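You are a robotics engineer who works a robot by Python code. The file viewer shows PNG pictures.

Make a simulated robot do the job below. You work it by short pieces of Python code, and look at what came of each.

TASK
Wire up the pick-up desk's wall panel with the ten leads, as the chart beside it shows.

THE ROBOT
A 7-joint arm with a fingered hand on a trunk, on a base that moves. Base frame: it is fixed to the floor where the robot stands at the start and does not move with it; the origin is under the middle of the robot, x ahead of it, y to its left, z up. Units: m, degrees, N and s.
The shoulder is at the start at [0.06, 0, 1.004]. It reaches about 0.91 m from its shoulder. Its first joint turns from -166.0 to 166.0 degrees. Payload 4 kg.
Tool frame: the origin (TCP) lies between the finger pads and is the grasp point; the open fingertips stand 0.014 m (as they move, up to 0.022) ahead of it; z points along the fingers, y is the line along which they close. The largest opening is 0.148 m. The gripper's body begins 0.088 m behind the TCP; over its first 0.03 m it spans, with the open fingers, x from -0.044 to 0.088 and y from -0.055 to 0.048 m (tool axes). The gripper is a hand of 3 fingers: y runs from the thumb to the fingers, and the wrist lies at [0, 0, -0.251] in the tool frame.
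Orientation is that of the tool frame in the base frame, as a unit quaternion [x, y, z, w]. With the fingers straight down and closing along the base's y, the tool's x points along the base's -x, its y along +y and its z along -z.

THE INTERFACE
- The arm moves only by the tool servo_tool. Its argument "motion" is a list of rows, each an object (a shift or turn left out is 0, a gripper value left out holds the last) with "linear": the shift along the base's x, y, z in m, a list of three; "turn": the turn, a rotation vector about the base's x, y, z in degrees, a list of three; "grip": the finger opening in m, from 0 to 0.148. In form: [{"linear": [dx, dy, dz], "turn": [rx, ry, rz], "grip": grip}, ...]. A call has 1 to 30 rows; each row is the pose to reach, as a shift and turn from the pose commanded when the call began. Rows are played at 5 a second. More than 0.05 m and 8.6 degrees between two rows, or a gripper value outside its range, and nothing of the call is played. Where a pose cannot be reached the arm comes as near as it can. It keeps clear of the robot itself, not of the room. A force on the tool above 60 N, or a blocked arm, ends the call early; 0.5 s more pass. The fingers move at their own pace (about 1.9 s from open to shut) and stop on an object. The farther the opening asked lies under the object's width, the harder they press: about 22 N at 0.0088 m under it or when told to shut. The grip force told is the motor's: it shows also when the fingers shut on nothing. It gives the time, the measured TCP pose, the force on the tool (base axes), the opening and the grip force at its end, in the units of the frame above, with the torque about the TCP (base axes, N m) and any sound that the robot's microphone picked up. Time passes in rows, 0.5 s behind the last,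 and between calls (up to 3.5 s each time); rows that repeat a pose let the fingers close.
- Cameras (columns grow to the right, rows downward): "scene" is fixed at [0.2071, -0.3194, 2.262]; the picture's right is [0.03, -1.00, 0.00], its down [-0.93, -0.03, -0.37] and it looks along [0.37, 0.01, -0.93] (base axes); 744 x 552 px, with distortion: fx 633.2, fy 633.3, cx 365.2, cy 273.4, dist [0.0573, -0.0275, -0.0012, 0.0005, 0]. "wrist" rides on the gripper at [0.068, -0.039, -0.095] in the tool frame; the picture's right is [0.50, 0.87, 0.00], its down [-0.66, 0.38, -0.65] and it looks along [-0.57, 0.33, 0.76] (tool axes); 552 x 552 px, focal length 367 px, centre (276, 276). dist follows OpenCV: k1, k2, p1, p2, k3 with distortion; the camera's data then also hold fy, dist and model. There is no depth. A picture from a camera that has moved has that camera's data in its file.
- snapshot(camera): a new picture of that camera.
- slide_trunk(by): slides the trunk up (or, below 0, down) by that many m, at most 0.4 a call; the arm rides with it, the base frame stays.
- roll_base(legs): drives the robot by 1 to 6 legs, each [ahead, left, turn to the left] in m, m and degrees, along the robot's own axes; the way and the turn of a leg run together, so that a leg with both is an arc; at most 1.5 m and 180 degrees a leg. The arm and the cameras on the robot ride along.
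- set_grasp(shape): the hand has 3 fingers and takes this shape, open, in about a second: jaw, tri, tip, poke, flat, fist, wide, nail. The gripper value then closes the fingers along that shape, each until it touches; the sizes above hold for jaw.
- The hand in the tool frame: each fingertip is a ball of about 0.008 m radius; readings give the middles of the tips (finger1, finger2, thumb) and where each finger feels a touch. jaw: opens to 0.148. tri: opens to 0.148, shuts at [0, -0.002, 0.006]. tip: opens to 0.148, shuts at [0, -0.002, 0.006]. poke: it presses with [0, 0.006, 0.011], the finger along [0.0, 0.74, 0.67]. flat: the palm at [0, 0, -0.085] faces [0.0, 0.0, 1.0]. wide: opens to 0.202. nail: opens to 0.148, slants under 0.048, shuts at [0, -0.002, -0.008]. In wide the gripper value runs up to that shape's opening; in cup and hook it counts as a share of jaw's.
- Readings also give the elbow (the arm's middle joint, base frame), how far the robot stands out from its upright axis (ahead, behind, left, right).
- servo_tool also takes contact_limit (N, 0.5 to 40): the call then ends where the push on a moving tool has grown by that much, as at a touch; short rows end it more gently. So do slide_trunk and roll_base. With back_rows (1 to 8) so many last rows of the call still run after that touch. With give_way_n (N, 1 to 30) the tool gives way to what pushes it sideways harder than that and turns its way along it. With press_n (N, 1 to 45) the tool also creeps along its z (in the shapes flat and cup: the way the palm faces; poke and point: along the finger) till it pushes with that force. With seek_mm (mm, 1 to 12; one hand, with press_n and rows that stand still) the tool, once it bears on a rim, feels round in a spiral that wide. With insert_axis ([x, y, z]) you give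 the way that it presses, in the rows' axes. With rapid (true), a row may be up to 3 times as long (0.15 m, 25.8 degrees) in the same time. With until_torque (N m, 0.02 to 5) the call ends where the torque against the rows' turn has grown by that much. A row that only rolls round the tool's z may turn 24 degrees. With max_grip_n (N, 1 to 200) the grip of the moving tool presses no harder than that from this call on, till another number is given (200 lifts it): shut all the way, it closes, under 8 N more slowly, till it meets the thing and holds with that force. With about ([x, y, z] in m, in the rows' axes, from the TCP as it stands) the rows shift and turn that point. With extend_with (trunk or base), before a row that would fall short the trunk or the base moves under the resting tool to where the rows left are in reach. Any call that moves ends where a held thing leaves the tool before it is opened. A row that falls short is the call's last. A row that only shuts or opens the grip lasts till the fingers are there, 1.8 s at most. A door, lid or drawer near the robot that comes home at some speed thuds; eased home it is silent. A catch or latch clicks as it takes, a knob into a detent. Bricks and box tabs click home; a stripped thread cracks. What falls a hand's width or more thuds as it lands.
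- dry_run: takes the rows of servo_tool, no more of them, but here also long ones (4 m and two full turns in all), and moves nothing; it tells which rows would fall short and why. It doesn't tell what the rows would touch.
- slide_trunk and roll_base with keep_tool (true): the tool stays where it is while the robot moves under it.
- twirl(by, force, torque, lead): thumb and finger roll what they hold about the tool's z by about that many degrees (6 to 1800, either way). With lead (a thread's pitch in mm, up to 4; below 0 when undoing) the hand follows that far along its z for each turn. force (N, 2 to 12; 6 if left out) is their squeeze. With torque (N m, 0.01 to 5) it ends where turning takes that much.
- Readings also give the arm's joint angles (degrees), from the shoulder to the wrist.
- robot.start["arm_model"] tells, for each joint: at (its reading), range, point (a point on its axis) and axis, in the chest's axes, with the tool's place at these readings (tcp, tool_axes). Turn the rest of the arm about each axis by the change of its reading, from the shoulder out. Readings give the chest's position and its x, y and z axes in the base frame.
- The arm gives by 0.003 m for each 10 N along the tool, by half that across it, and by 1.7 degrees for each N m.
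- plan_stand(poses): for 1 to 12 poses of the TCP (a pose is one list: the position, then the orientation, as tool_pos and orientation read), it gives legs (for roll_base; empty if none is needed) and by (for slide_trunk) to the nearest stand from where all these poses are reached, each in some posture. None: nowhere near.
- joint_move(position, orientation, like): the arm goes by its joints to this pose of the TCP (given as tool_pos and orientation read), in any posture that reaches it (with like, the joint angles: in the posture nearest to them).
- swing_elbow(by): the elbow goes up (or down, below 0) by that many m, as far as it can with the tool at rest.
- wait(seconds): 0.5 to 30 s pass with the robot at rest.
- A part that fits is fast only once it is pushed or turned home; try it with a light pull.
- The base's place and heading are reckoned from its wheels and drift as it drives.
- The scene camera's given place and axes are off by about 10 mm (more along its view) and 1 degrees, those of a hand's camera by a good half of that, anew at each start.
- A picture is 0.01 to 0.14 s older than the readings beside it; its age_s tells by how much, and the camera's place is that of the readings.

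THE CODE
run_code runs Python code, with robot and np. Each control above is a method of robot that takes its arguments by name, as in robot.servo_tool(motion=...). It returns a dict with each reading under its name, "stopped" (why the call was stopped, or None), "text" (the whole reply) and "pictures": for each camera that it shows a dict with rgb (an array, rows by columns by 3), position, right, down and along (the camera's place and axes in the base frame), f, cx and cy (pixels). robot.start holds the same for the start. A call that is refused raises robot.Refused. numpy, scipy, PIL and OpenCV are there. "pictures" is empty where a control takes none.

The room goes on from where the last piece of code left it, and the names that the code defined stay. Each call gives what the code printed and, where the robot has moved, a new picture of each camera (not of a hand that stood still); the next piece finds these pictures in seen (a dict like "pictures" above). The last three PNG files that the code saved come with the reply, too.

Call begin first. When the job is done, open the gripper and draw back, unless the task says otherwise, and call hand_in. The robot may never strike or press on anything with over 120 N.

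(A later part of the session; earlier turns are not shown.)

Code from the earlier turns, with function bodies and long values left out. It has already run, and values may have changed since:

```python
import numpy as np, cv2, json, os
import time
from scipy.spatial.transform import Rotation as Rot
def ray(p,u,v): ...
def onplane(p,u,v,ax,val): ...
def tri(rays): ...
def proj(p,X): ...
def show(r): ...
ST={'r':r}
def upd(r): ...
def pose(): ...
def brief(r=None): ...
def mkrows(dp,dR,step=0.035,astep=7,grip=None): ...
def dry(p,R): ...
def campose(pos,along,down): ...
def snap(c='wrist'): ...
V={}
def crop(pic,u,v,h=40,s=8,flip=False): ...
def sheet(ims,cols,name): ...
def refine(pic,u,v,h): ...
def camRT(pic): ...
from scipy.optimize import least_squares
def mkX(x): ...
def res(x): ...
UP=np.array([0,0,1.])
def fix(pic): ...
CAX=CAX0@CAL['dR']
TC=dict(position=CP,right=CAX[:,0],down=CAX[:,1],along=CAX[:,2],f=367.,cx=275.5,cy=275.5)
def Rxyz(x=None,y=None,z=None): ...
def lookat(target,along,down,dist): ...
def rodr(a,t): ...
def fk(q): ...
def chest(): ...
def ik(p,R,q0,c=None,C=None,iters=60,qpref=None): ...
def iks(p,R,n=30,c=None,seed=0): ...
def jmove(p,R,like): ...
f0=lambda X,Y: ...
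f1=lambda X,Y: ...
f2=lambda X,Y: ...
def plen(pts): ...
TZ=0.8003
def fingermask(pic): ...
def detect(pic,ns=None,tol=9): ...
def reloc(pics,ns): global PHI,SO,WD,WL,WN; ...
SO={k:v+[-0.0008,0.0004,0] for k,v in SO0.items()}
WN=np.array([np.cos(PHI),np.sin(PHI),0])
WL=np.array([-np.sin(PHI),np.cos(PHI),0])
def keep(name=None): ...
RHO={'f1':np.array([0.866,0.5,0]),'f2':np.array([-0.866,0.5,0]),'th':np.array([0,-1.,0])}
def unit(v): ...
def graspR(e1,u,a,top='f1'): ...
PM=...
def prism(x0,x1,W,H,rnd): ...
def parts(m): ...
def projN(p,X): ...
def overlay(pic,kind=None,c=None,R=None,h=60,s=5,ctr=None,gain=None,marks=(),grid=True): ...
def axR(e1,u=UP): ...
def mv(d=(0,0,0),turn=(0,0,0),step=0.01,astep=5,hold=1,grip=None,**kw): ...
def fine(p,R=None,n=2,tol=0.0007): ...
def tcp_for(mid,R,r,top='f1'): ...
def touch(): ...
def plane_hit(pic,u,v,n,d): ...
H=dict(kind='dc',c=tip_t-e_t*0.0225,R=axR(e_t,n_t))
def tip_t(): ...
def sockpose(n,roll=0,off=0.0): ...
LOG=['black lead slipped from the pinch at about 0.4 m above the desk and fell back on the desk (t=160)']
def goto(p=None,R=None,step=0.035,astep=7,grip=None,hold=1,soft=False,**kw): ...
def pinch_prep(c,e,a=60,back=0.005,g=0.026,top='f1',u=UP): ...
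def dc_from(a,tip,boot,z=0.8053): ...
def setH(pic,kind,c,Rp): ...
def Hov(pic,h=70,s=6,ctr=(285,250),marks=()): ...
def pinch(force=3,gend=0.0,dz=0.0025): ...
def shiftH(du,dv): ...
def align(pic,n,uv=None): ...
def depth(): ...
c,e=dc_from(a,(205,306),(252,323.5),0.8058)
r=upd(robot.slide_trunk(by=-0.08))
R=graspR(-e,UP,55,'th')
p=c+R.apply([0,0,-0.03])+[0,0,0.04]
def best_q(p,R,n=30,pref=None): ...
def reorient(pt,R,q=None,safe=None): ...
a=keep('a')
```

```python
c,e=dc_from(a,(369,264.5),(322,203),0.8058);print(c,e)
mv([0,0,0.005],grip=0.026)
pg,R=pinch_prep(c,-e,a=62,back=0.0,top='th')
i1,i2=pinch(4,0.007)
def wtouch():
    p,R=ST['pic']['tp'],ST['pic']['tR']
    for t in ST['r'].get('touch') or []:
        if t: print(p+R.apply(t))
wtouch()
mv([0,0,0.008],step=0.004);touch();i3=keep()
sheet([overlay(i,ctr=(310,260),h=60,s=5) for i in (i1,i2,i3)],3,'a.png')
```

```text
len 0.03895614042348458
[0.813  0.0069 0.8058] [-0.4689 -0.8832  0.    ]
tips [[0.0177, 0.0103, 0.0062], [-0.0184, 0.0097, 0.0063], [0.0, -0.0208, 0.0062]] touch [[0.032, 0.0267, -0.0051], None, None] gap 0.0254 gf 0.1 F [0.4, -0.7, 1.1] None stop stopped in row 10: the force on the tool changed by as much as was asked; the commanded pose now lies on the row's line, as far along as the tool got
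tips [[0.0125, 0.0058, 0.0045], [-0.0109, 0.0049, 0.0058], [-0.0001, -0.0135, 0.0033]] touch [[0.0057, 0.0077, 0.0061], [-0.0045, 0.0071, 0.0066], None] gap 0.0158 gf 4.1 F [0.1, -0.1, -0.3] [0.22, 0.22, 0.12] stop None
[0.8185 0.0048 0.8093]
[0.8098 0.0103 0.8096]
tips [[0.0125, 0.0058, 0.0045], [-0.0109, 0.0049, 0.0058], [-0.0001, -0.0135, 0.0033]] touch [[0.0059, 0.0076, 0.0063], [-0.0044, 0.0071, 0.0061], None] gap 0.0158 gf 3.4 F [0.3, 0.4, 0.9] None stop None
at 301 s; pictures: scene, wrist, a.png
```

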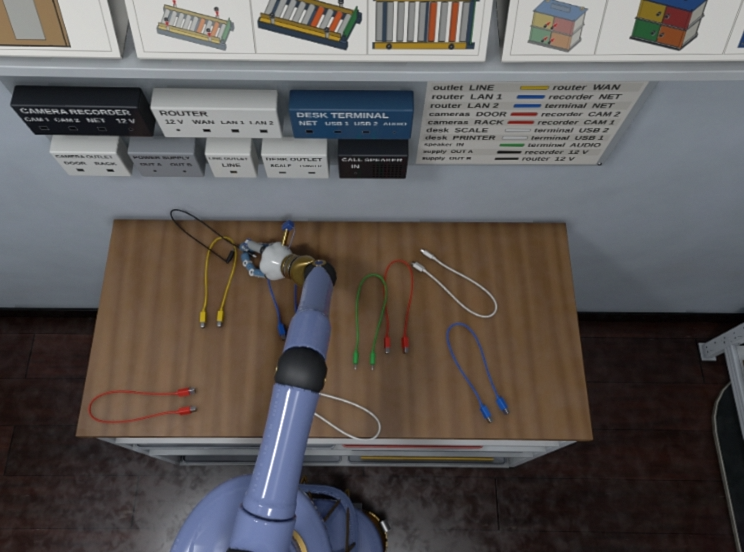

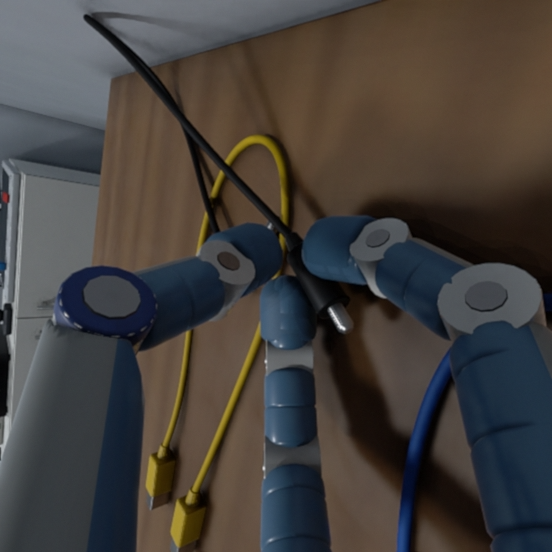

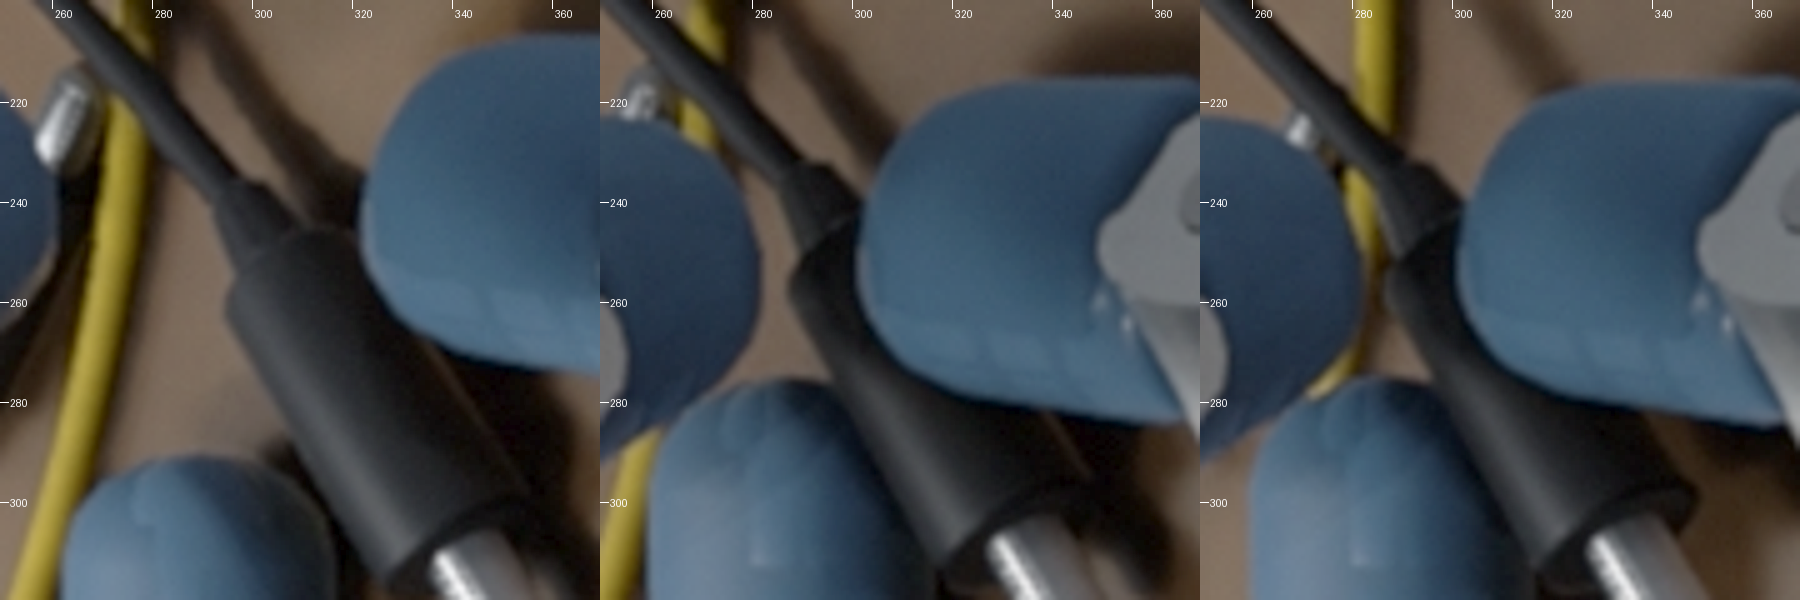

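```python
B=[onplane(a,*uv,2,0.8023) for uv in [(418,325),(408,380),(403,450),(402,520)]];print(B)
d=unit(B[0]-B[2]);X=B[1].copy()
yaw=np.arctan2(d[1],d[0])+np.radians(25);e2=np.array([np.cos(yaw),np.sin(yaw),0]);print(np.degrees(yaw))
R=graspR(e2,UP,45,'th')
mid_t=np.array([0.0007,0.0074,0.0062])
R=graspR(e2,UP,55,'th')
goto(X+[0,0,0.016]-R.apply(mid_t),R,step=0.02);touch();j1=keep();wtouch()
r=mv([0,0,-0.013],step=0.0015,contact_limit=8);touch();j2=keep();wtouch()
sheet([overlay(i,ctr=(310,260),h=80,s=5) for i in (j1,j2)],2,'a.png')
```

```text
[array([ 0.7881, -0.0385,  0.8023]), array([ 0.7641, -0.0432,  0.8023]), array([ 0.7338, -0.0525,  0.8023]), array([ 0.7037, -0.0637,  0.8023])]
39.50222329397487
tips [[0.0125, 0.0058, 0.0045], [-0.0109, 0.0049, 0.0058], [-0.0001, -0.0135, 0.0033]] touch [[0.0056, 0.0071, 0.0055], [-0.0048, 0.0067, 0.0059], None] gap 0.0157 gf 3.9 F [0.3, 0.2, 0.0] None stop None
[ 0.766  -0.0468  0.8196]
[ 0.7598 -0.0384  0.8198]
tips [[0.0108, 0.0027, 0.004], [-0.0103, 0.0046, 0.0044], [-0.0002, -0.0111, 0.0051]] touch [[0.0046, 0.0049, 0.0052], [-0.0063, 0.0049, 0.0061], None] gap 0.0138 gf 4.0 F [-0.5, -0.7, 2.9] None stop None
[ 0.7665 -0.0457  0.809 ]
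[ 0.7601 -0.0368  0.8085]
at 306 s; pictures: scene, wrist, a.png
```

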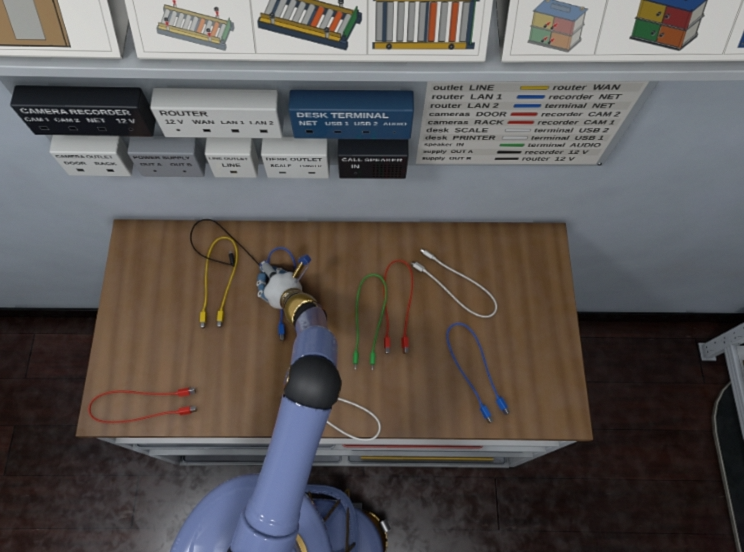

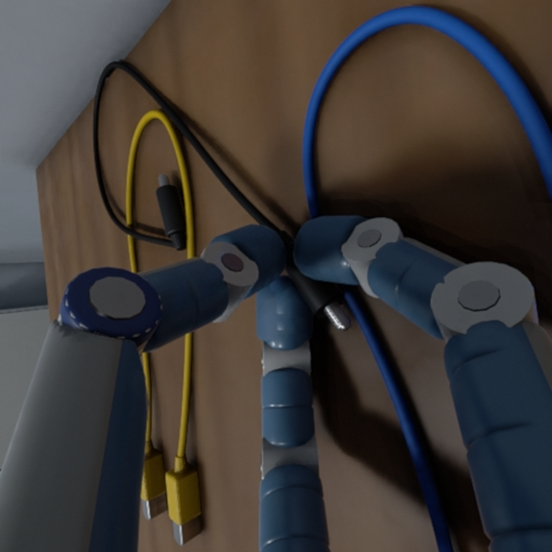

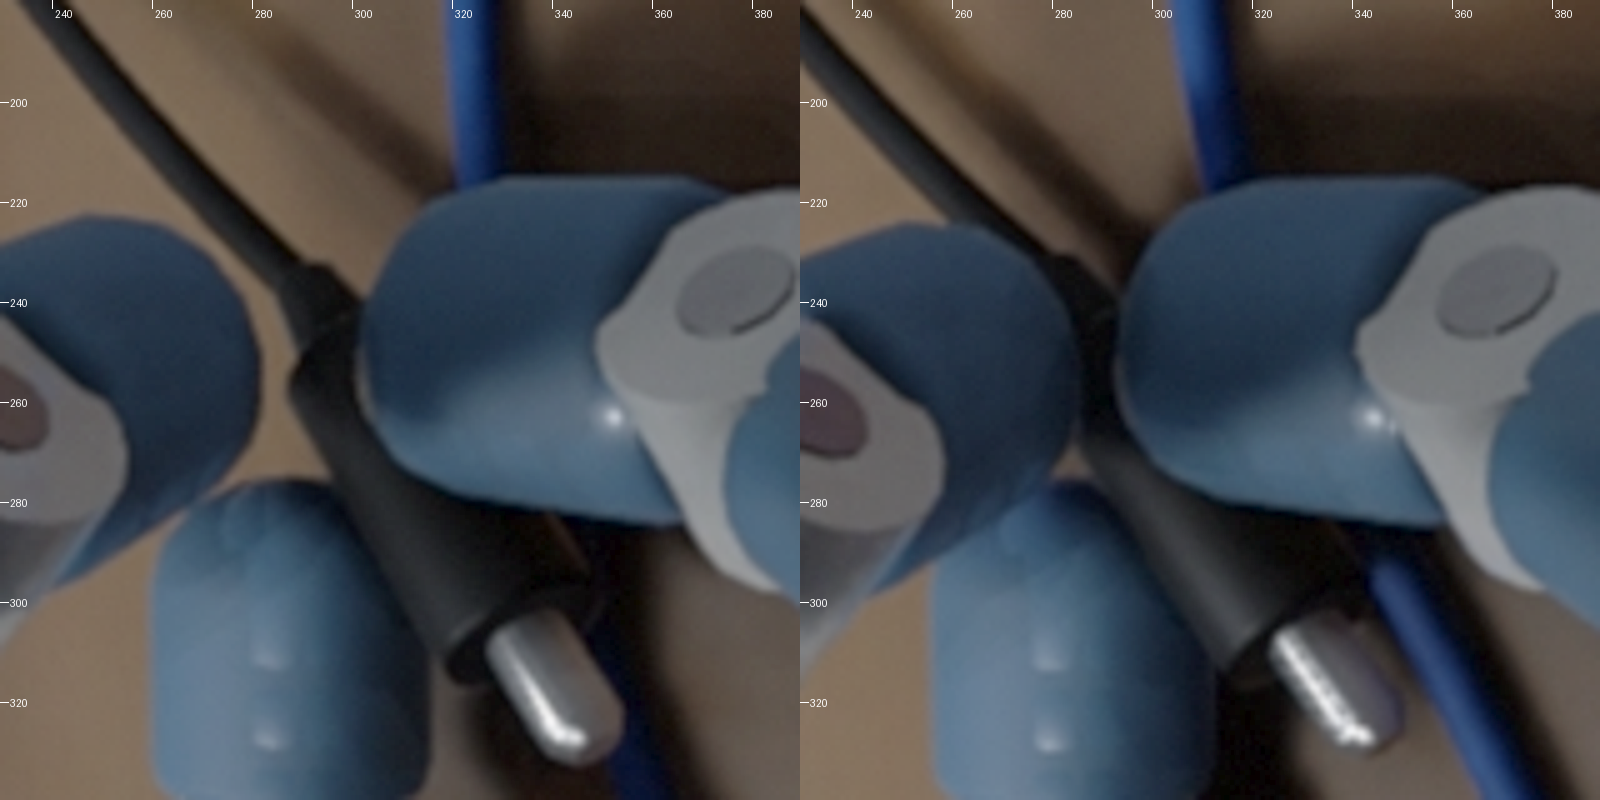

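```python
mv([0,0,0.012],step=0.004)
e2=unit([0.75,0.66,0]);R=graspR(e2,UP,50,'th')
goto(np.array([0.70,0.0,0.819])-R.apply(mid_t),R,step=0.02);touch()
mv([0,0,-0.012],step=0.002,contact_limit=1.5);mv(grip=0.028,hold=2);mv([0,0,0.03])
upd(robot.set_grasp(shape='nail'))
R=graspR(e2,UP,30,'th')
goto(np.array([0.70,0.0,0.845]),R,grip=0.045,hold=5);a=keep('a');touch()
overlay(a,ctr=(310,260),h=80,s=5).save('a.png')
```

```text
tips [[0.0112, 0.0043, 0.0049], [-0.0103, 0.0046, 0.0044], [-0.0002, -0.0111, 0.0051]] touch [[0.0048, 0.0055, 0.0062], [-0.0049, 0.0061, 0.006], None] gap 0.0135 gf 3.8 F [-0.8, 0.5, -0.5] None stop None
tips [[0.0253, 0.0148, -0.0084], [-0.0248, 0.0144, -0.0078], [0.0007, -0.0339, -0.0023]] touch None gap 0.0475 gf 3.6 F [0.4, 0.1, -0.3] [-0.13, -0.05, 0.03] stop None
at 318 s; pictures: scene, wrist, a.png
```

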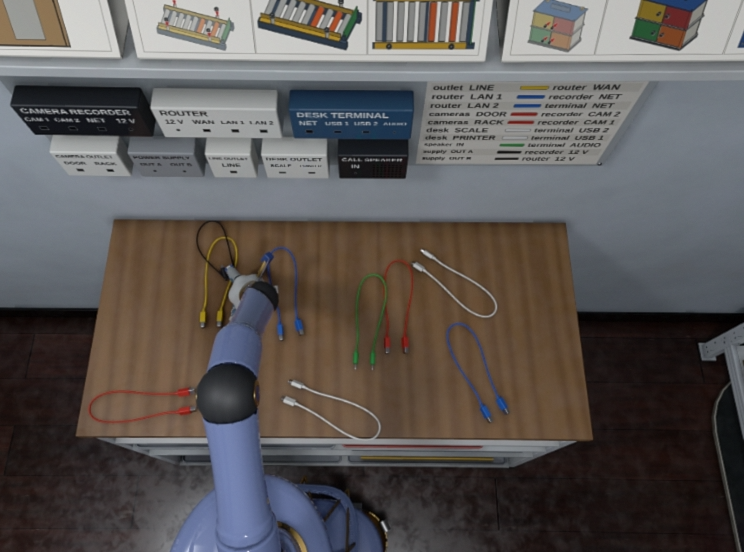

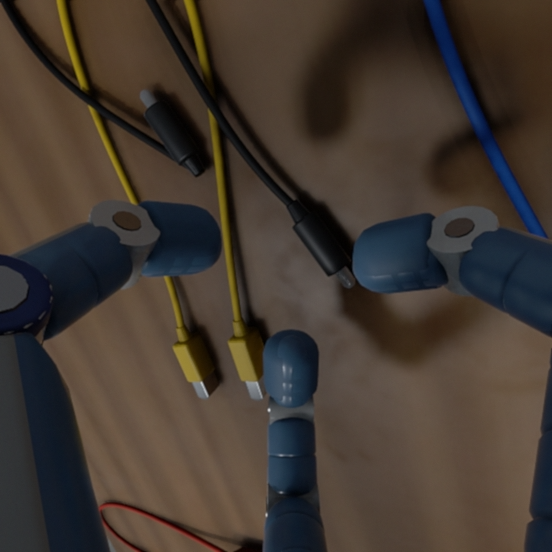

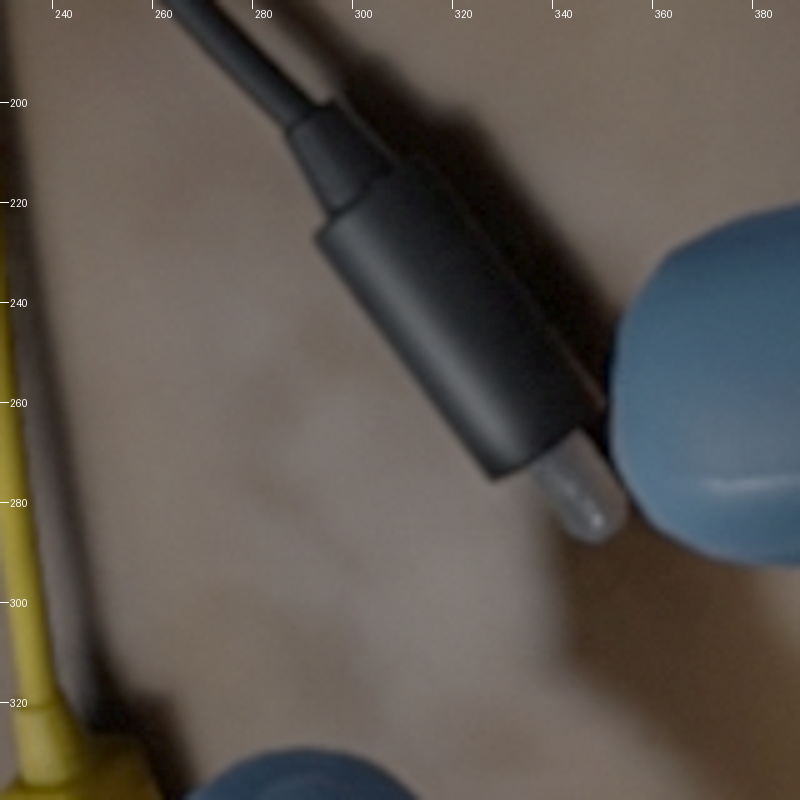

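```python
mv([0,0,0.08],step=0.03,max_grip_n=200);upd(robot.set_grasp(shape='jaw'))
goto([0.60,-0.02,1.0],None,grip=0.11)
r=upd(robot.roll_base(legs=[[-0.005,0.2,0]]));print(r['robot x, y, heading'])
c0=np.array([0.465,0.112,0.807]);e0=np.array([0,-1.,0])
R=graspR(e0,UP,50,'th');p=c0+R.apply([0,0,-0.03])+[0,0,0.045]
for top in ('th','f1'):
    print(top)
    for m,q,P in iks(p,graspR(e0,UP,50,top),30)[:4]: print(round(m),q.round(),P[3])
    pp=SO['cam1']-WN*0.04
    for m,q,P in iks(pp,graspR(WN,WL,50,top),30)[:2]: print(' ins rollL',round(m),q.round(),P[3])
    for m,q,P in iks(pp,graspR(WN,-WL,50,top),30)[:2]: print(' ins rollR',round(m),q.round(),P[3])
```

```text
[0.0473, 0.0705, 0.6]
th
37 [-75.  55. -52. 110.  -3.  57. -59.] [0.213  0.3425 1.238 ]
37 [-28.  41.  10. 110. -46.  74. -21.] [0.3278 0.1929 1.2954]
37 [-31.  40.   6. 110. -44.  72. -22.] [0.3221 0.2008 1.2963]
37 [-35.  40.   1. 110. -41.  70. -24.] [0.313  0.2132 1.2969]
 ins rollL 26 [-30.  59.  31.  28.  64. -82.  -7.] [0.3668 0.2405 1.2101]
 ins rollL 26 [-48.  61. -46.  28. 133. -66.  -9.] [0.3381 0.2804 1.2046]
 ins rollR 67 [ 17.  31.  34.  80. -75. -28. -36.] [0.3121 0.0338 1.336 ]
 ins rollR 67 [  1.  28.  11.  80. -69. -36. -31.] [0.3037 0.0745 1.3441]
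f1
33 [ -24.   41.   15.  110.  -48.   76. -139.] [0.3366 0.1804 1.2934]
32 [-13.  44.  29. 110. 125. -83.  47.] [0.3615 0.1452 1.2819]
31 [ -11.   45.   31.  110.  -56.   84. -132.] [0.3656 0.1393 1.2791]
28 [ -35.   40.    1.  110.  -42.   70. -144.] [0.3134 0.2127 1.2968]
 ins rollL 26 [ -29.   59.   35.   28. -119.   83.   53.] [0.3684 0.239  1.209 ]
 ins rollL 26 [-37.  57.   1.  28. -89.  76.  55.] [0.3531 0.2553 1.215 ]
 ins rollR 67 [32. 43. 66. 80. 95. 13. 15.] [ 0.3346 -0.0292  1.3008]
 ins rollR 67 [31. 41. 62. 80. 97. 15. 16.] [ 0.3311 -0.0218  1.3069]
at 325 s; pictures: scene, wrist
```

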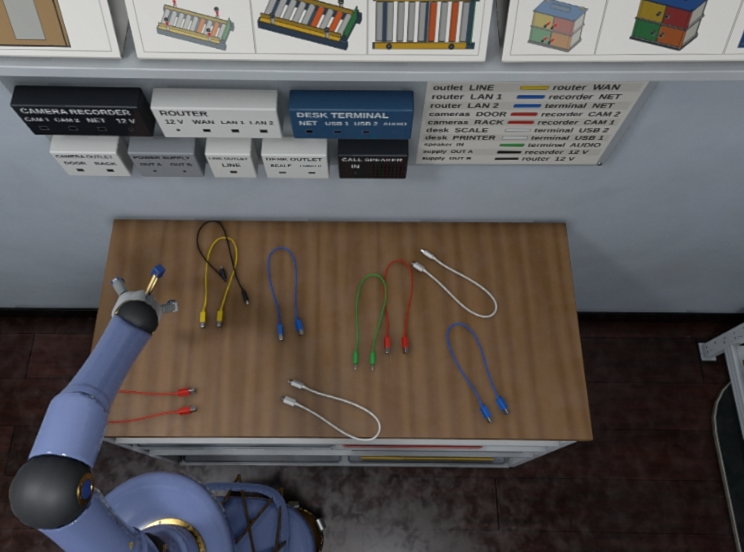

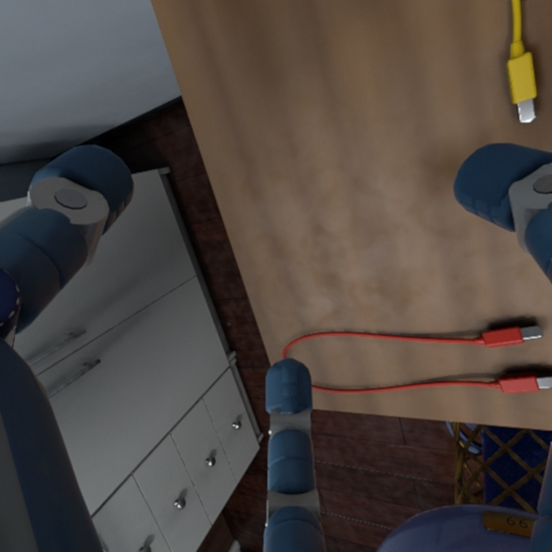

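```python
from scipy.ndimage import gaussian_filter
def pmap(rgb,col):
    f=rgb.astype(float)+3;S=f.sum(2);r,g,b=f[...,0]/S,f[...,1]/S,f[...,2]/S
    sg=lambda x:1/(1+np.exp(-np.clip(x,-30,30)))
    if col=='red': return sg((r-g-0.29)/0.03)
    if col=='yellow': return sg((g-b-0.22)/0.025)*sg((r-0.38)/0.02)
    if col=='blue': return sg((b-r-0.40)/0.025)*sg((b-g-0.2)/0.02)
    if col=='green': return sg((g-r-0.13)/0.03)*sg((g-b-0.1)/0.03)
    if col=='white': return sg((0.06-abs(r-b))/0.012)*sg((S/3-70)/8)
    if col=='black': return sg((0.04-(r-b))/0.012)*sg((65-S/3)/8)*sg((0.12-(b-r))/0.02)
def fmask(rgb):
    f=rgb.astype(float)+3;S=f.sum(2);r,g,b=f[...,0]/S,f[...,1]/S,f[...,2]/S
    m=((b-r)>0.13)&((b-r)<0.40)&((b-g)<0.2)
    m=cv2.morphologyEx(m.astype(np.uint8),cv2.MORPH_OPEN,np.ones((5,5),np.uint8))
    return cv2.dilate(m,np.ones((3,3),np.uint8))>0
FACES=[((0,1,2,3),(-1,0,0)),((4,5,6,7),(1,0,0)),((0,1,5,4),(0,0,1)),((1,2,6,5),(0,-1,0)),((2,3,7,6),(0,0,-1)),((3,0,4,7),(0,1,0))]
def softpoly(q,XX,YY,w):
    h=cv2.convexHull(q.astype(np.float32),clockwise=False,returnPoints=False)[:,0];h=q[h]
    if len(h)<3: return np.zeros_like(XX)
    ctr=h.mean(0);d=np.full(XX.shape,1e3)
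    for i in range(len(h)):
        a,b=h[i],h[(i+1)%len(h)];t=b-a;n=np.array([-t[1],t[0]]);ln=np.linalg.norm(n)
        if ln<1e-6: continue
        n/=ln
        if (ctr-a)@n<0:n=-n
        d=np.minimum(d,(XX-a[0])*n[0]+(YY-a[1])*n[1])
    return 0.5+0.5*np.tanh(d/w)
def fitplug(pics,kind,col,c,Rp,rolls=(0,),off=2.0,prior=None,h=None,fit_dims=False,lev=(3.0,1.0),shade=0.6,maskf=True):
    m0=dict(PM[kind]);best=None;res_all=[]
    def setup(c,w):
        D=[]
        for pic in pics:
            u,v=proj(pic,c);hh=h or int(0.026*pic['f']/np.linalg.norm(c-pic['position']))+6
            u0,u1,v0,v1=max(0,int(u)-hh),min(pic['rgb'].shape[1],int(u)+hh),max(0,int(v)-hh),min(pic['rgb'].shape[0],int(v)+hh)
            st=2 if w>1.5 or hh>60 else 1
            P=gaussian_filter(pmap(pic['rgb'],col),w*0.6)[v0:v1:st,u0:u1:st];YY,XX=np.mgrid[v0:v1:st,u0:u1:st].astype(float)
            ok=~fmask(pic['rgb'])[v0:v1:st,u0:u1:st] if maskf else np.ones(P.shape,bool)
            if 'occ' in pic: ok=ok&~pic['occ'][v0:v1:st,u0:u1:st]
            L=np.log(pic['rgb'].astype(float).max(2)+5)[v0:v1:st,u0:u1:st]
            D.append((pic,P,XX,YY,ok*st,L))
        return D
    def rfun(x,D,w,c0,R0,m):
        c=c0+x[:3]/1000;R=R0*Rot.from_rotvec(x[3:6]*np.pi/180);out=[]
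        if fit_dims: m=dict(m,L=m['L']+x[-3]/1000,W=m['W']+x[-2]/1000,H=m['H']+(x[-2] if m['rnd'] else x[-1])/1000)
        PP=parts(m);PW=[c+R.apply(P) for P in PP]
        for i,(pic,P,XX,YY,ok,L) in enumerate(D):
            o=x[6+2*i:8+2*i];q=[projN(pic,W)+o for W in PW]
            B=softpoly(q[0],XX,YY,w);N=softpoly(q[1],XX,YY,w);T=softpoly(q[2],XX,YY,w)
            oc=R.inv().apply(pic['position']-c)
            wt=(1-N) if oc[0]>m['L']/2 else 1-N*(1-B)
            out.append(((np.maximum(B,0.85*T)-P)*wt*ok).ravel())
            if shade and not m['rnd']:
                F=np.array([softpoly(q[0][list(f)],XX,YY,w).ravel() for f,n in FACES[2:] if (oc-PP[0][f[0]])@n>0] or [B.ravel()])
                ww=((P>0.8)*ok*wt*(1-T)).ravel();l=L.ravel();sm=F.sum(0)+1e-3;Fn=F/sm
                A=(Fn*ww*np.minimum(sm,1)).T;y=l*ww*np.minimum(sm,1)
                k=np.linalg.solve(A.T@A+1e-3*np.eye(len(F)),A.T@y+1e-3*np.median(l[ww>0]) if (ww>0).any() else A.T@y)
                out.append(shade*3*(A@k-y))
            out.append(o/off*1.5)
        if prior: out.append(np.asarray(prior(c,R),float))
        if fit_dims: out.append(x[-3:]*0.1)
        return np.concatenate(out)
    for roll in rolls:
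        R0=Rp*Rot.from_rotvec([np.radians(roll),0,0]);x=np.zeros(6+2*len(pics)+(3 if fit_dims else 0))
        for w in lev:
            D=setup(c+x[:3]/1000 if w!=lev[0] else c,w) if len(rolls)==1 else setup(c,w)
            s=least_squares(rfun,x,args=(D,w,c,R0,m0),diff_step=None,x_scale=1.0,max_nfev=14,method='trf');x=s.x
        res_all.append((s.cost,c+x[:3]/1000,R0*Rot.from_rotvec(x[3:6]*np.pi/180),x))
    res_all.sort(key=lambda t:t[0]);cst,c1,R1,x=res_all[0]
    ee=R1.apply([1,0,0]);rl=lambda R:np.degrees((axR(R.apply([1,0,0])).inv()*R).as_rotvec()[0])
    print('fit c',c1,'e',ee,'roll',round(rl(R1),1),'off',x[6:].round(1),'costs',[(round(t[0]),round(rl(t[2]))) for t in res_all])
    return c1,R1
def survey(c,dirs,dist=0.175,grip=0.12,name='s',el=48):
    out=[]
    for i,d in enumerate(dirs):
        if np.isscalar(d): d=(d,el)
        az,e_=np.radians(d[0]),np.radians(d[1]);hd=np.array([np.cos(az),np.sin(az),0])
        p,R=lookat(c,hd*np.cos(e_)-UP*np.sin(e_),hd*np.sin(e_)+UP*np.cos(e_),dist)
        low=min((p+R.apply(RHO[k]*(grip/2+0.008)+[0,0,0.006]))[2] for k in RHO)
        if low<TZ+0.028: p=p-R.apply(CAX[:,2])*(TZ+0.028-low)/np.sin(e_)
        if i==0: goto(p+[0,0,0.05],R,grip=grip)
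        else: goto(p+[0,0,0.015],R,hold=0)
        goto(p,R,hold=2);out.append(keep(f'{name}{i}'))
    return out
R=lookat(c0,[0.67,0,-0.74],[1,0,0],0.175)[1]
reorient(c0+[0,0,0.1],R,[0,25,0,100,0,55,-55])
pics=survey(c0,[(0,48),(-90,55),(-170,48)]);brief()
t0=time.time()
c,Rp=fitplug(pics,'rj','red',c0,axR(e0),rolls=(0,45,90,135),lev=(5,2,1));print(time.time()-t0)
sheet([overlay(p_,'rj',c,Rp) for p_ in pics],3,'a.png')
```

```text
J [-2.7, 18.3, -0.4, 85.5, -0.1, 75.2, -57.4] None
stop None pos [0.4988, 0.1119, 0.8471] q [0.985, -0.17, -0.009, 0.002] F [0.5, -0.2, -0.8] gap 0.1189 gf 0.0 J [-34.9, 31.2, -34.7, 119.8, 28.5, 38.4, 91.0]
fit c [0.4608 0.1145 0.8078] e [ 0.2384 -0.9709  0.0242] roll 54.4 off [ 0.6  1.3 -2.7  1.2 -0.8  1.6] costs [(812, 54), (812, 54), (969, -27), (969, 153)]
19.136905908584595
at 340 s; pictures: scene, wrist, a.png
```

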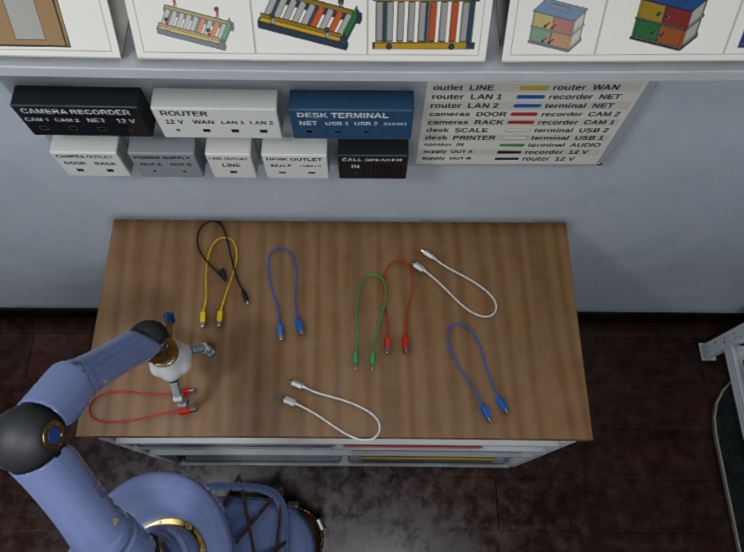

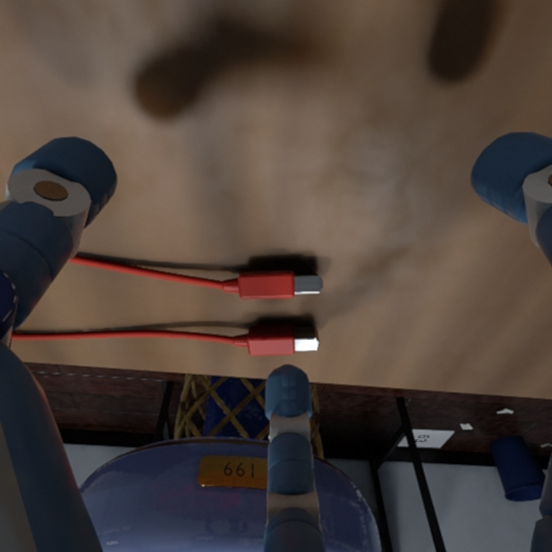

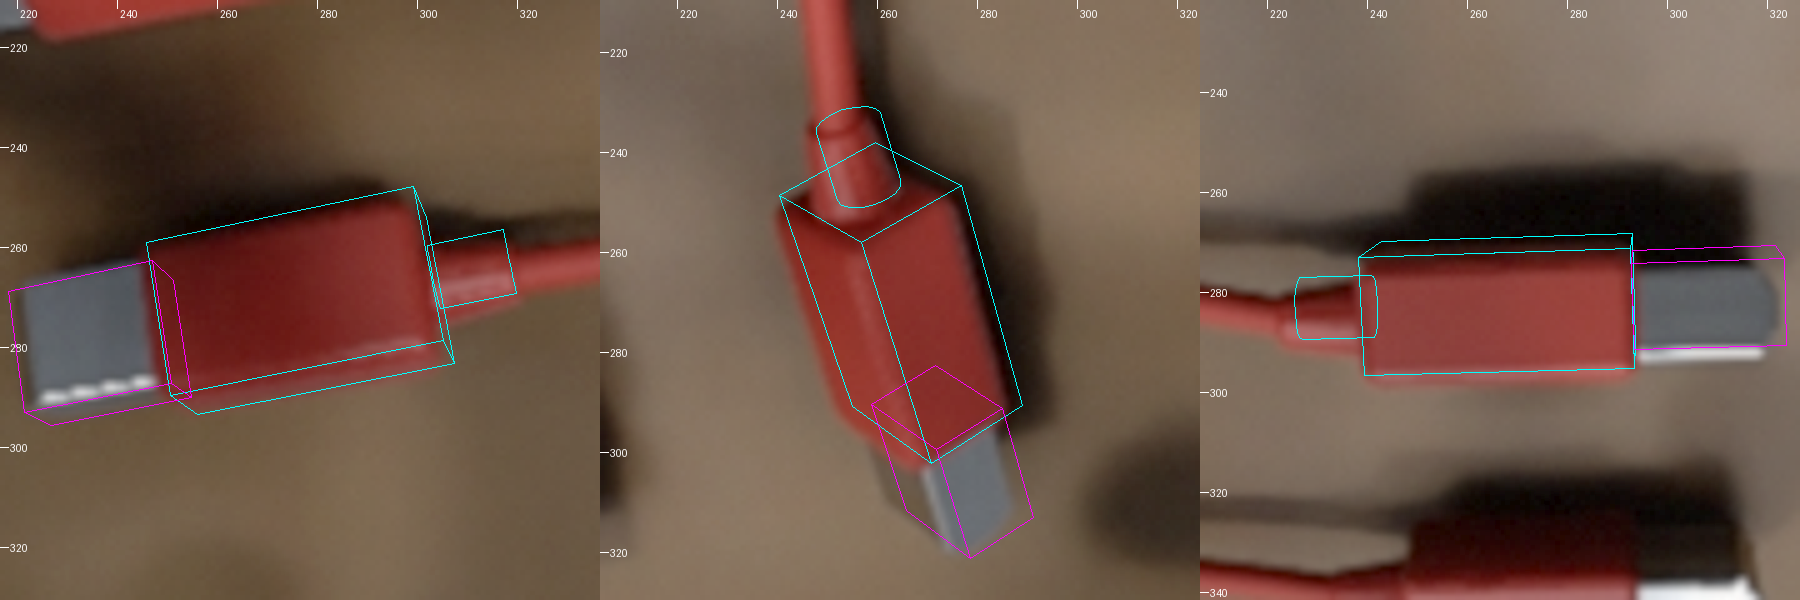

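```python
c,Rp=fitplug(pics,'rj','red',c,Rp,fit_dims=True,lev=(1,))
cy,Ry=fitplug([V['y0'],V['y1'],V['y2']],'rj','yellow',np.array([0.648,0.091,0.808]),axR([-1,-0.08,0]),rolls=(90,),fit_dims=True,lev=(2,1))
e=Rp.apply([1,0,0]);e[2]=0;e=unit(e)
R=graspR(e,UP,52,'th');p=c+R.apply([0,0,-0.01])+[0,0,0.06]
reorient(p,R,[-28,41,10,110,-46,74,-21])
goto(p+[0,0,0.03],R,grip=0.034)
pg,R=pinch_prep(c,e,a=52,back=0.005,g=0.032,top='th');brief()
pic=keep();overlay(pic,'rj',c,Rp,h=80,s=5).save('a.png')
```

```text
fit c [0.4602 0.115  0.8097] e [ 0.2328 -0.9724  0.0127] roll 54.9 off [-1.2 -1.  -0.9  0.4  0.4 -1.9  0.  -1.4 -0.3] costs [(1178, 55)]
fit c [0.6496 0.0916 0.8111] e [-0.9983 -0.0159 -0.0555] roll 87.6 off [ 0.4  0.8  0.9  0.3 -0.5 -1.6 -5.  -7.   1.9] costs [(805, 88)]
J [-21.0, 24.8, 8.0, 93.6, -52.9, 85.2, -58.1] None
stop None pos [0.459, 0.1176, 0.833] q [-0.106, 0.892, -0.438, 0.049] F [-0.9, -0.1, 0.7] gap 0.0313 gf 0.1 J [-30.2, 43.2, 9.3, 120.0, -59.1, 65.9, -14.7]
at 349 s; pictures: scene, wrist, a.png
```

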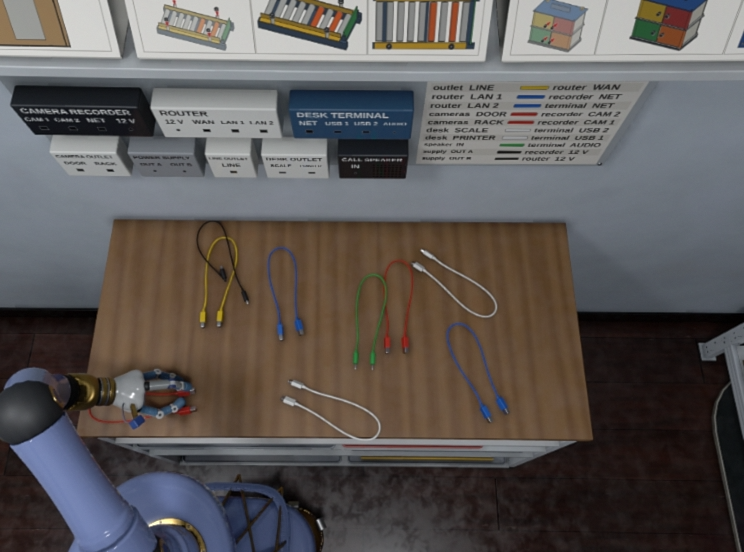

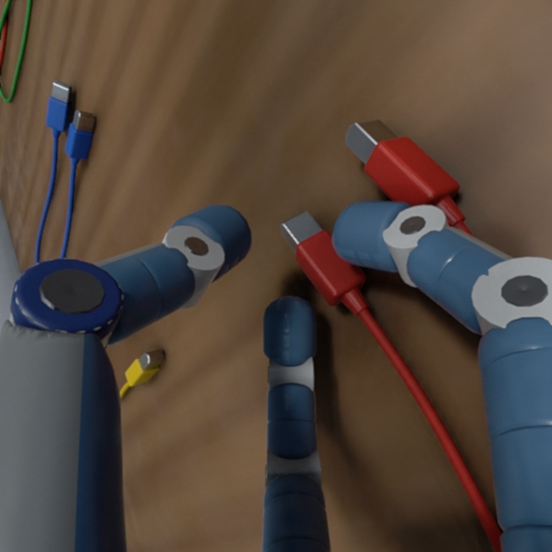

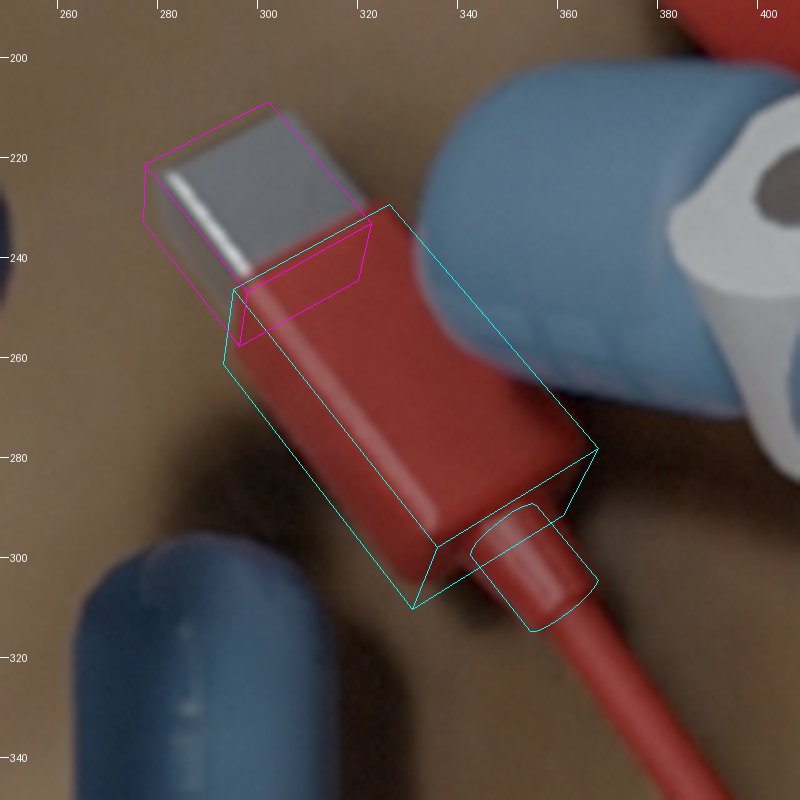

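```python
PM['rj'].update(W=0.0137,H=0.0108,Ln=0.013)
def pinch(force=3,gend=0.0,dz=0.0025,gs=(0.022,0.018,0.014)):
    r=mv([0,0,-0.019],step=0.0015,contact_limit=1.5);touch();i1=keep()
    rows=[{'linear':[0,0,-dz*i/len(gs)],'grip':g} for i,g in enumerate(gs,1)]+[{'linear':[0,0,-dz],'grip':gend}]*4
    r=upd(robot.servo_tool(motion=rows,max_grip_n=force));touch();return i1,keep()
i1,i2=pinch(6,0.008,dz=0.003,gs=(0.027,0.022,0.018,0.014));wtouch()
mv([0,0,0.01],step=0.004);touch();i3=keep()
sheet([overlay(i,'rj',c,Rp,ctr=(310,260),h=60,s=5) for i in (i1,i2)]+[overlay(i3,ctr=(310,260),h=60,s=5)],3,'a.png')
```

```text
tips [[0.021, 0.0116, 0.0057], [-0.0201, 0.0108, 0.0051], [-0.0003, -0.0238, 0.0058]] touch [[0.0232, 0.0193, 0.0106], None, None] gap 0.0315 gf 0.1 F [0.0, -0.4, 0.8] None stop stopped in row 11: the force on the tool changed by as much as was asked; the commanded pose now lies on the row's line, as far along as the tool got
tips [[0.0123, 0.0061, 0.0044], [-0.0127, 0.0041, 0.0041], [-0.0003, -0.0121, 0.0027]] touch [[0.0063, 0.0049, 0.0053], [-0.0056, 0.0034, 0.0027], None] gap 0.0182 gf 5.2 F [0.4, -0.2, 0.5] [0.12, 0.12, 0.26] stop None
[0.4538 0.1168 0.8115]
[0.4651 0.1207 0.8143]
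tips [[0.0123, 0.0061, 0.0044], [-0.0127, 0.0041, 0.0041], [-0.0003, -0.0121, 0.0027]] touch [[0.0064, 0.0059, 0.0043], [-0.0063, 0.0035, 0.003], None] gap 0.0182 gf 6.7 F [-0.4, -0.1, -0.6] None stop None
at 355 s; pictures: scene, wrist, a.png
```

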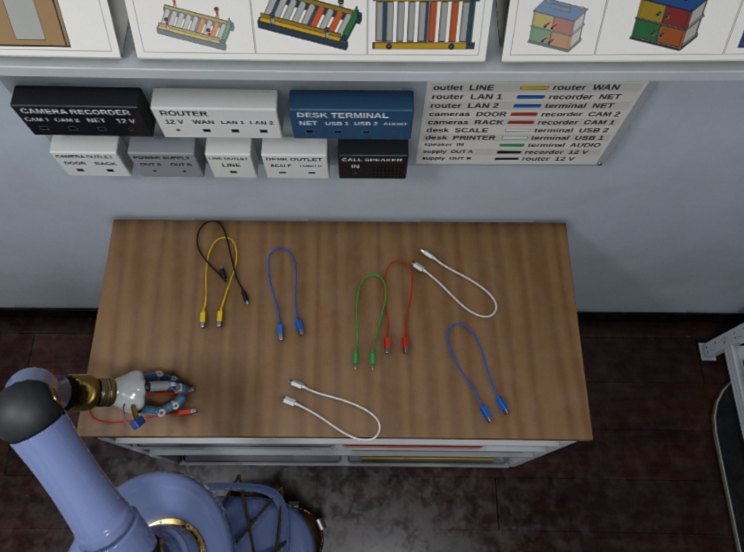

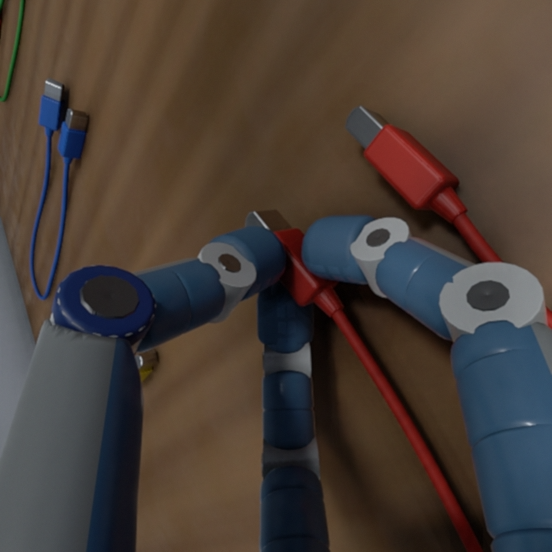

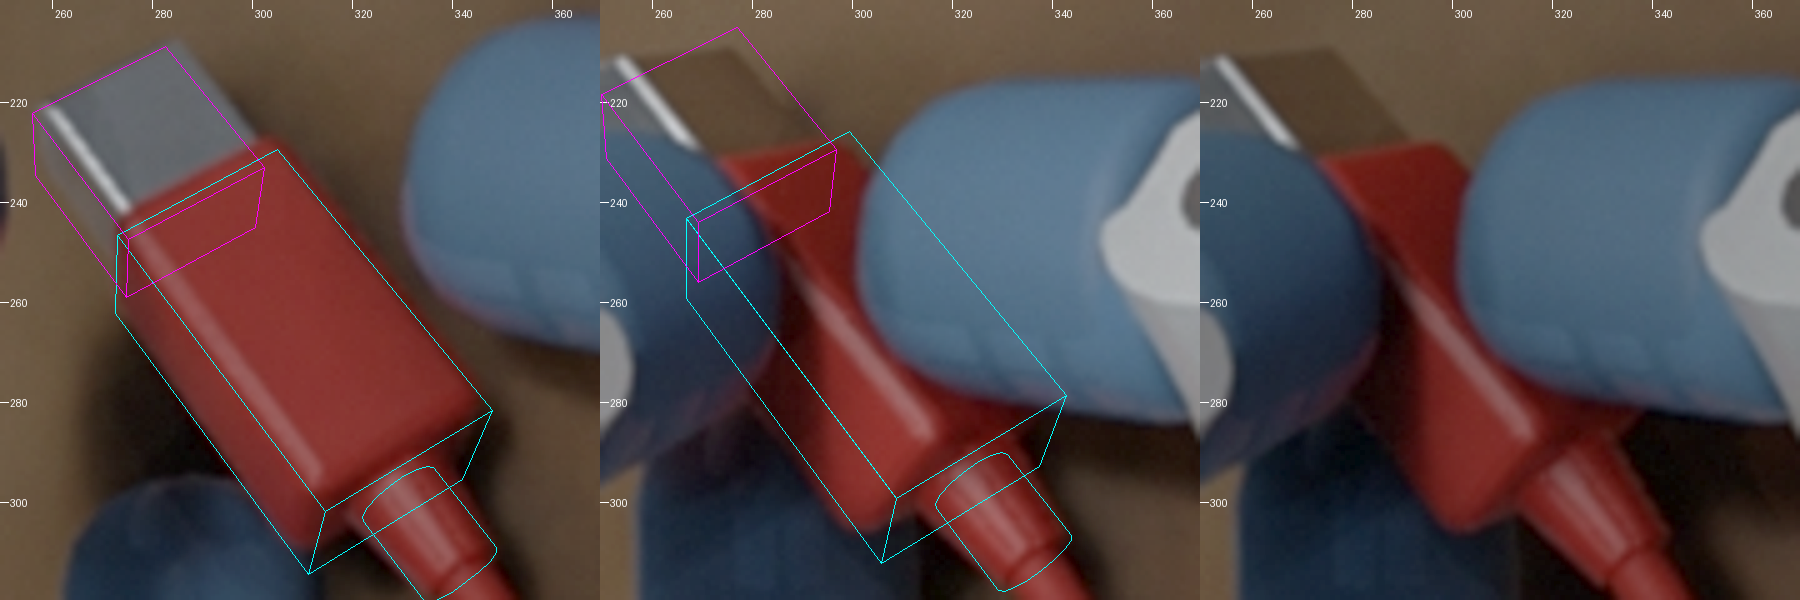

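```python
def contacts(n=4):
    T=[]
    for i in range(n):
        r=robot.snapshot(camera='wrist');t=r.get('touch')
        if t: T.append([x if x else [np.nan]*3 for x in t])
    if not T: T=[[x if x else [np.nan]*3 for x in ST['r']['touch']]]
    return np.nanmean(np.array(T,float),0) if len(T) else None
def sdist(kind,c,R,X):
    m=PM[kind];x=R.inv().apply(X-c)
    if m['rnd']: return np.hypot(x[1],x[2])-m['W']/2
    q=np.abs(x[1:])-np.array([m['W'],m['H']])/2+0.001
    return np.linalg.norm(np.maximum(q,0))+min(q.max(),0)-0.001
def fitH(pic,col,rolls=(0,),T=None,wc=6000,lev=(2,1),pri=1.0):
    tp=dict(TC,rgb=pic['rgb'])
    if T is None: T=np.array([x for x in ST['r']['touch'] if x],float)
    T=[t for t in T if not np.isnan(t[0])];c0=H['c'].copy()
    pr=lambda c,R:[wc*(sdist(H['kind'],c,R,t)+0.0002) for t in T]+list((c-c0)*300*pri)
    c,R=fitplug([tp],H['kind'],col,H['c'],H['R'],rolls=rolls,off=0.05,prior=pr,lev=lev)
    print('contact resid mm',[round(sdist(H['kind'],c,R,t)*1000,1) for t in T],'in plug frame',[(R.inv().apply(t-c)*1000).round(1) for t in T])
    H['c'],H['R']=c,R
setH(i2,'rj',c+[0,0,0.002],axR(e)*Rot.from_rotvec([np.radians(85),0,0]))
fitH(i3,'red')
im1=Hov(i3,ctr=(295,260))
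upd(robot.wait(seconds=10));touch();i4=keep()
sheet([im1,Hov(i4,ctr=(295,260))],2,'a.png')
```

```text
fit c [0.0002 0.0068 0.0094] e [-0.1746 -0.0075  0.9846] roll -30.2 off [ 0. -0.] costs [(691, -30)]
contact resid mm [np.float64(-0.4), np.float64(-0.1)] in plug frame [array([-6. , -1.6,  5. ]), array([-5.1,  6.5, -5.1])]
tips [[0.0123, 0.0061, 0.0044], [-0.0127, 0.0041, 0.0041], [-0.0003, -0.0121, 0.0027]] touch [[0.0055, 0.0064, 0.0051], [-0.0057, 0.0039, 0.0034], None] gap 0.0182 gf 5.8 F [-0.3, 0.4, -0.4] [0.01, 0.08, -0.12] stop None
at 365 s; pictures: scene, wrist, a.png
```

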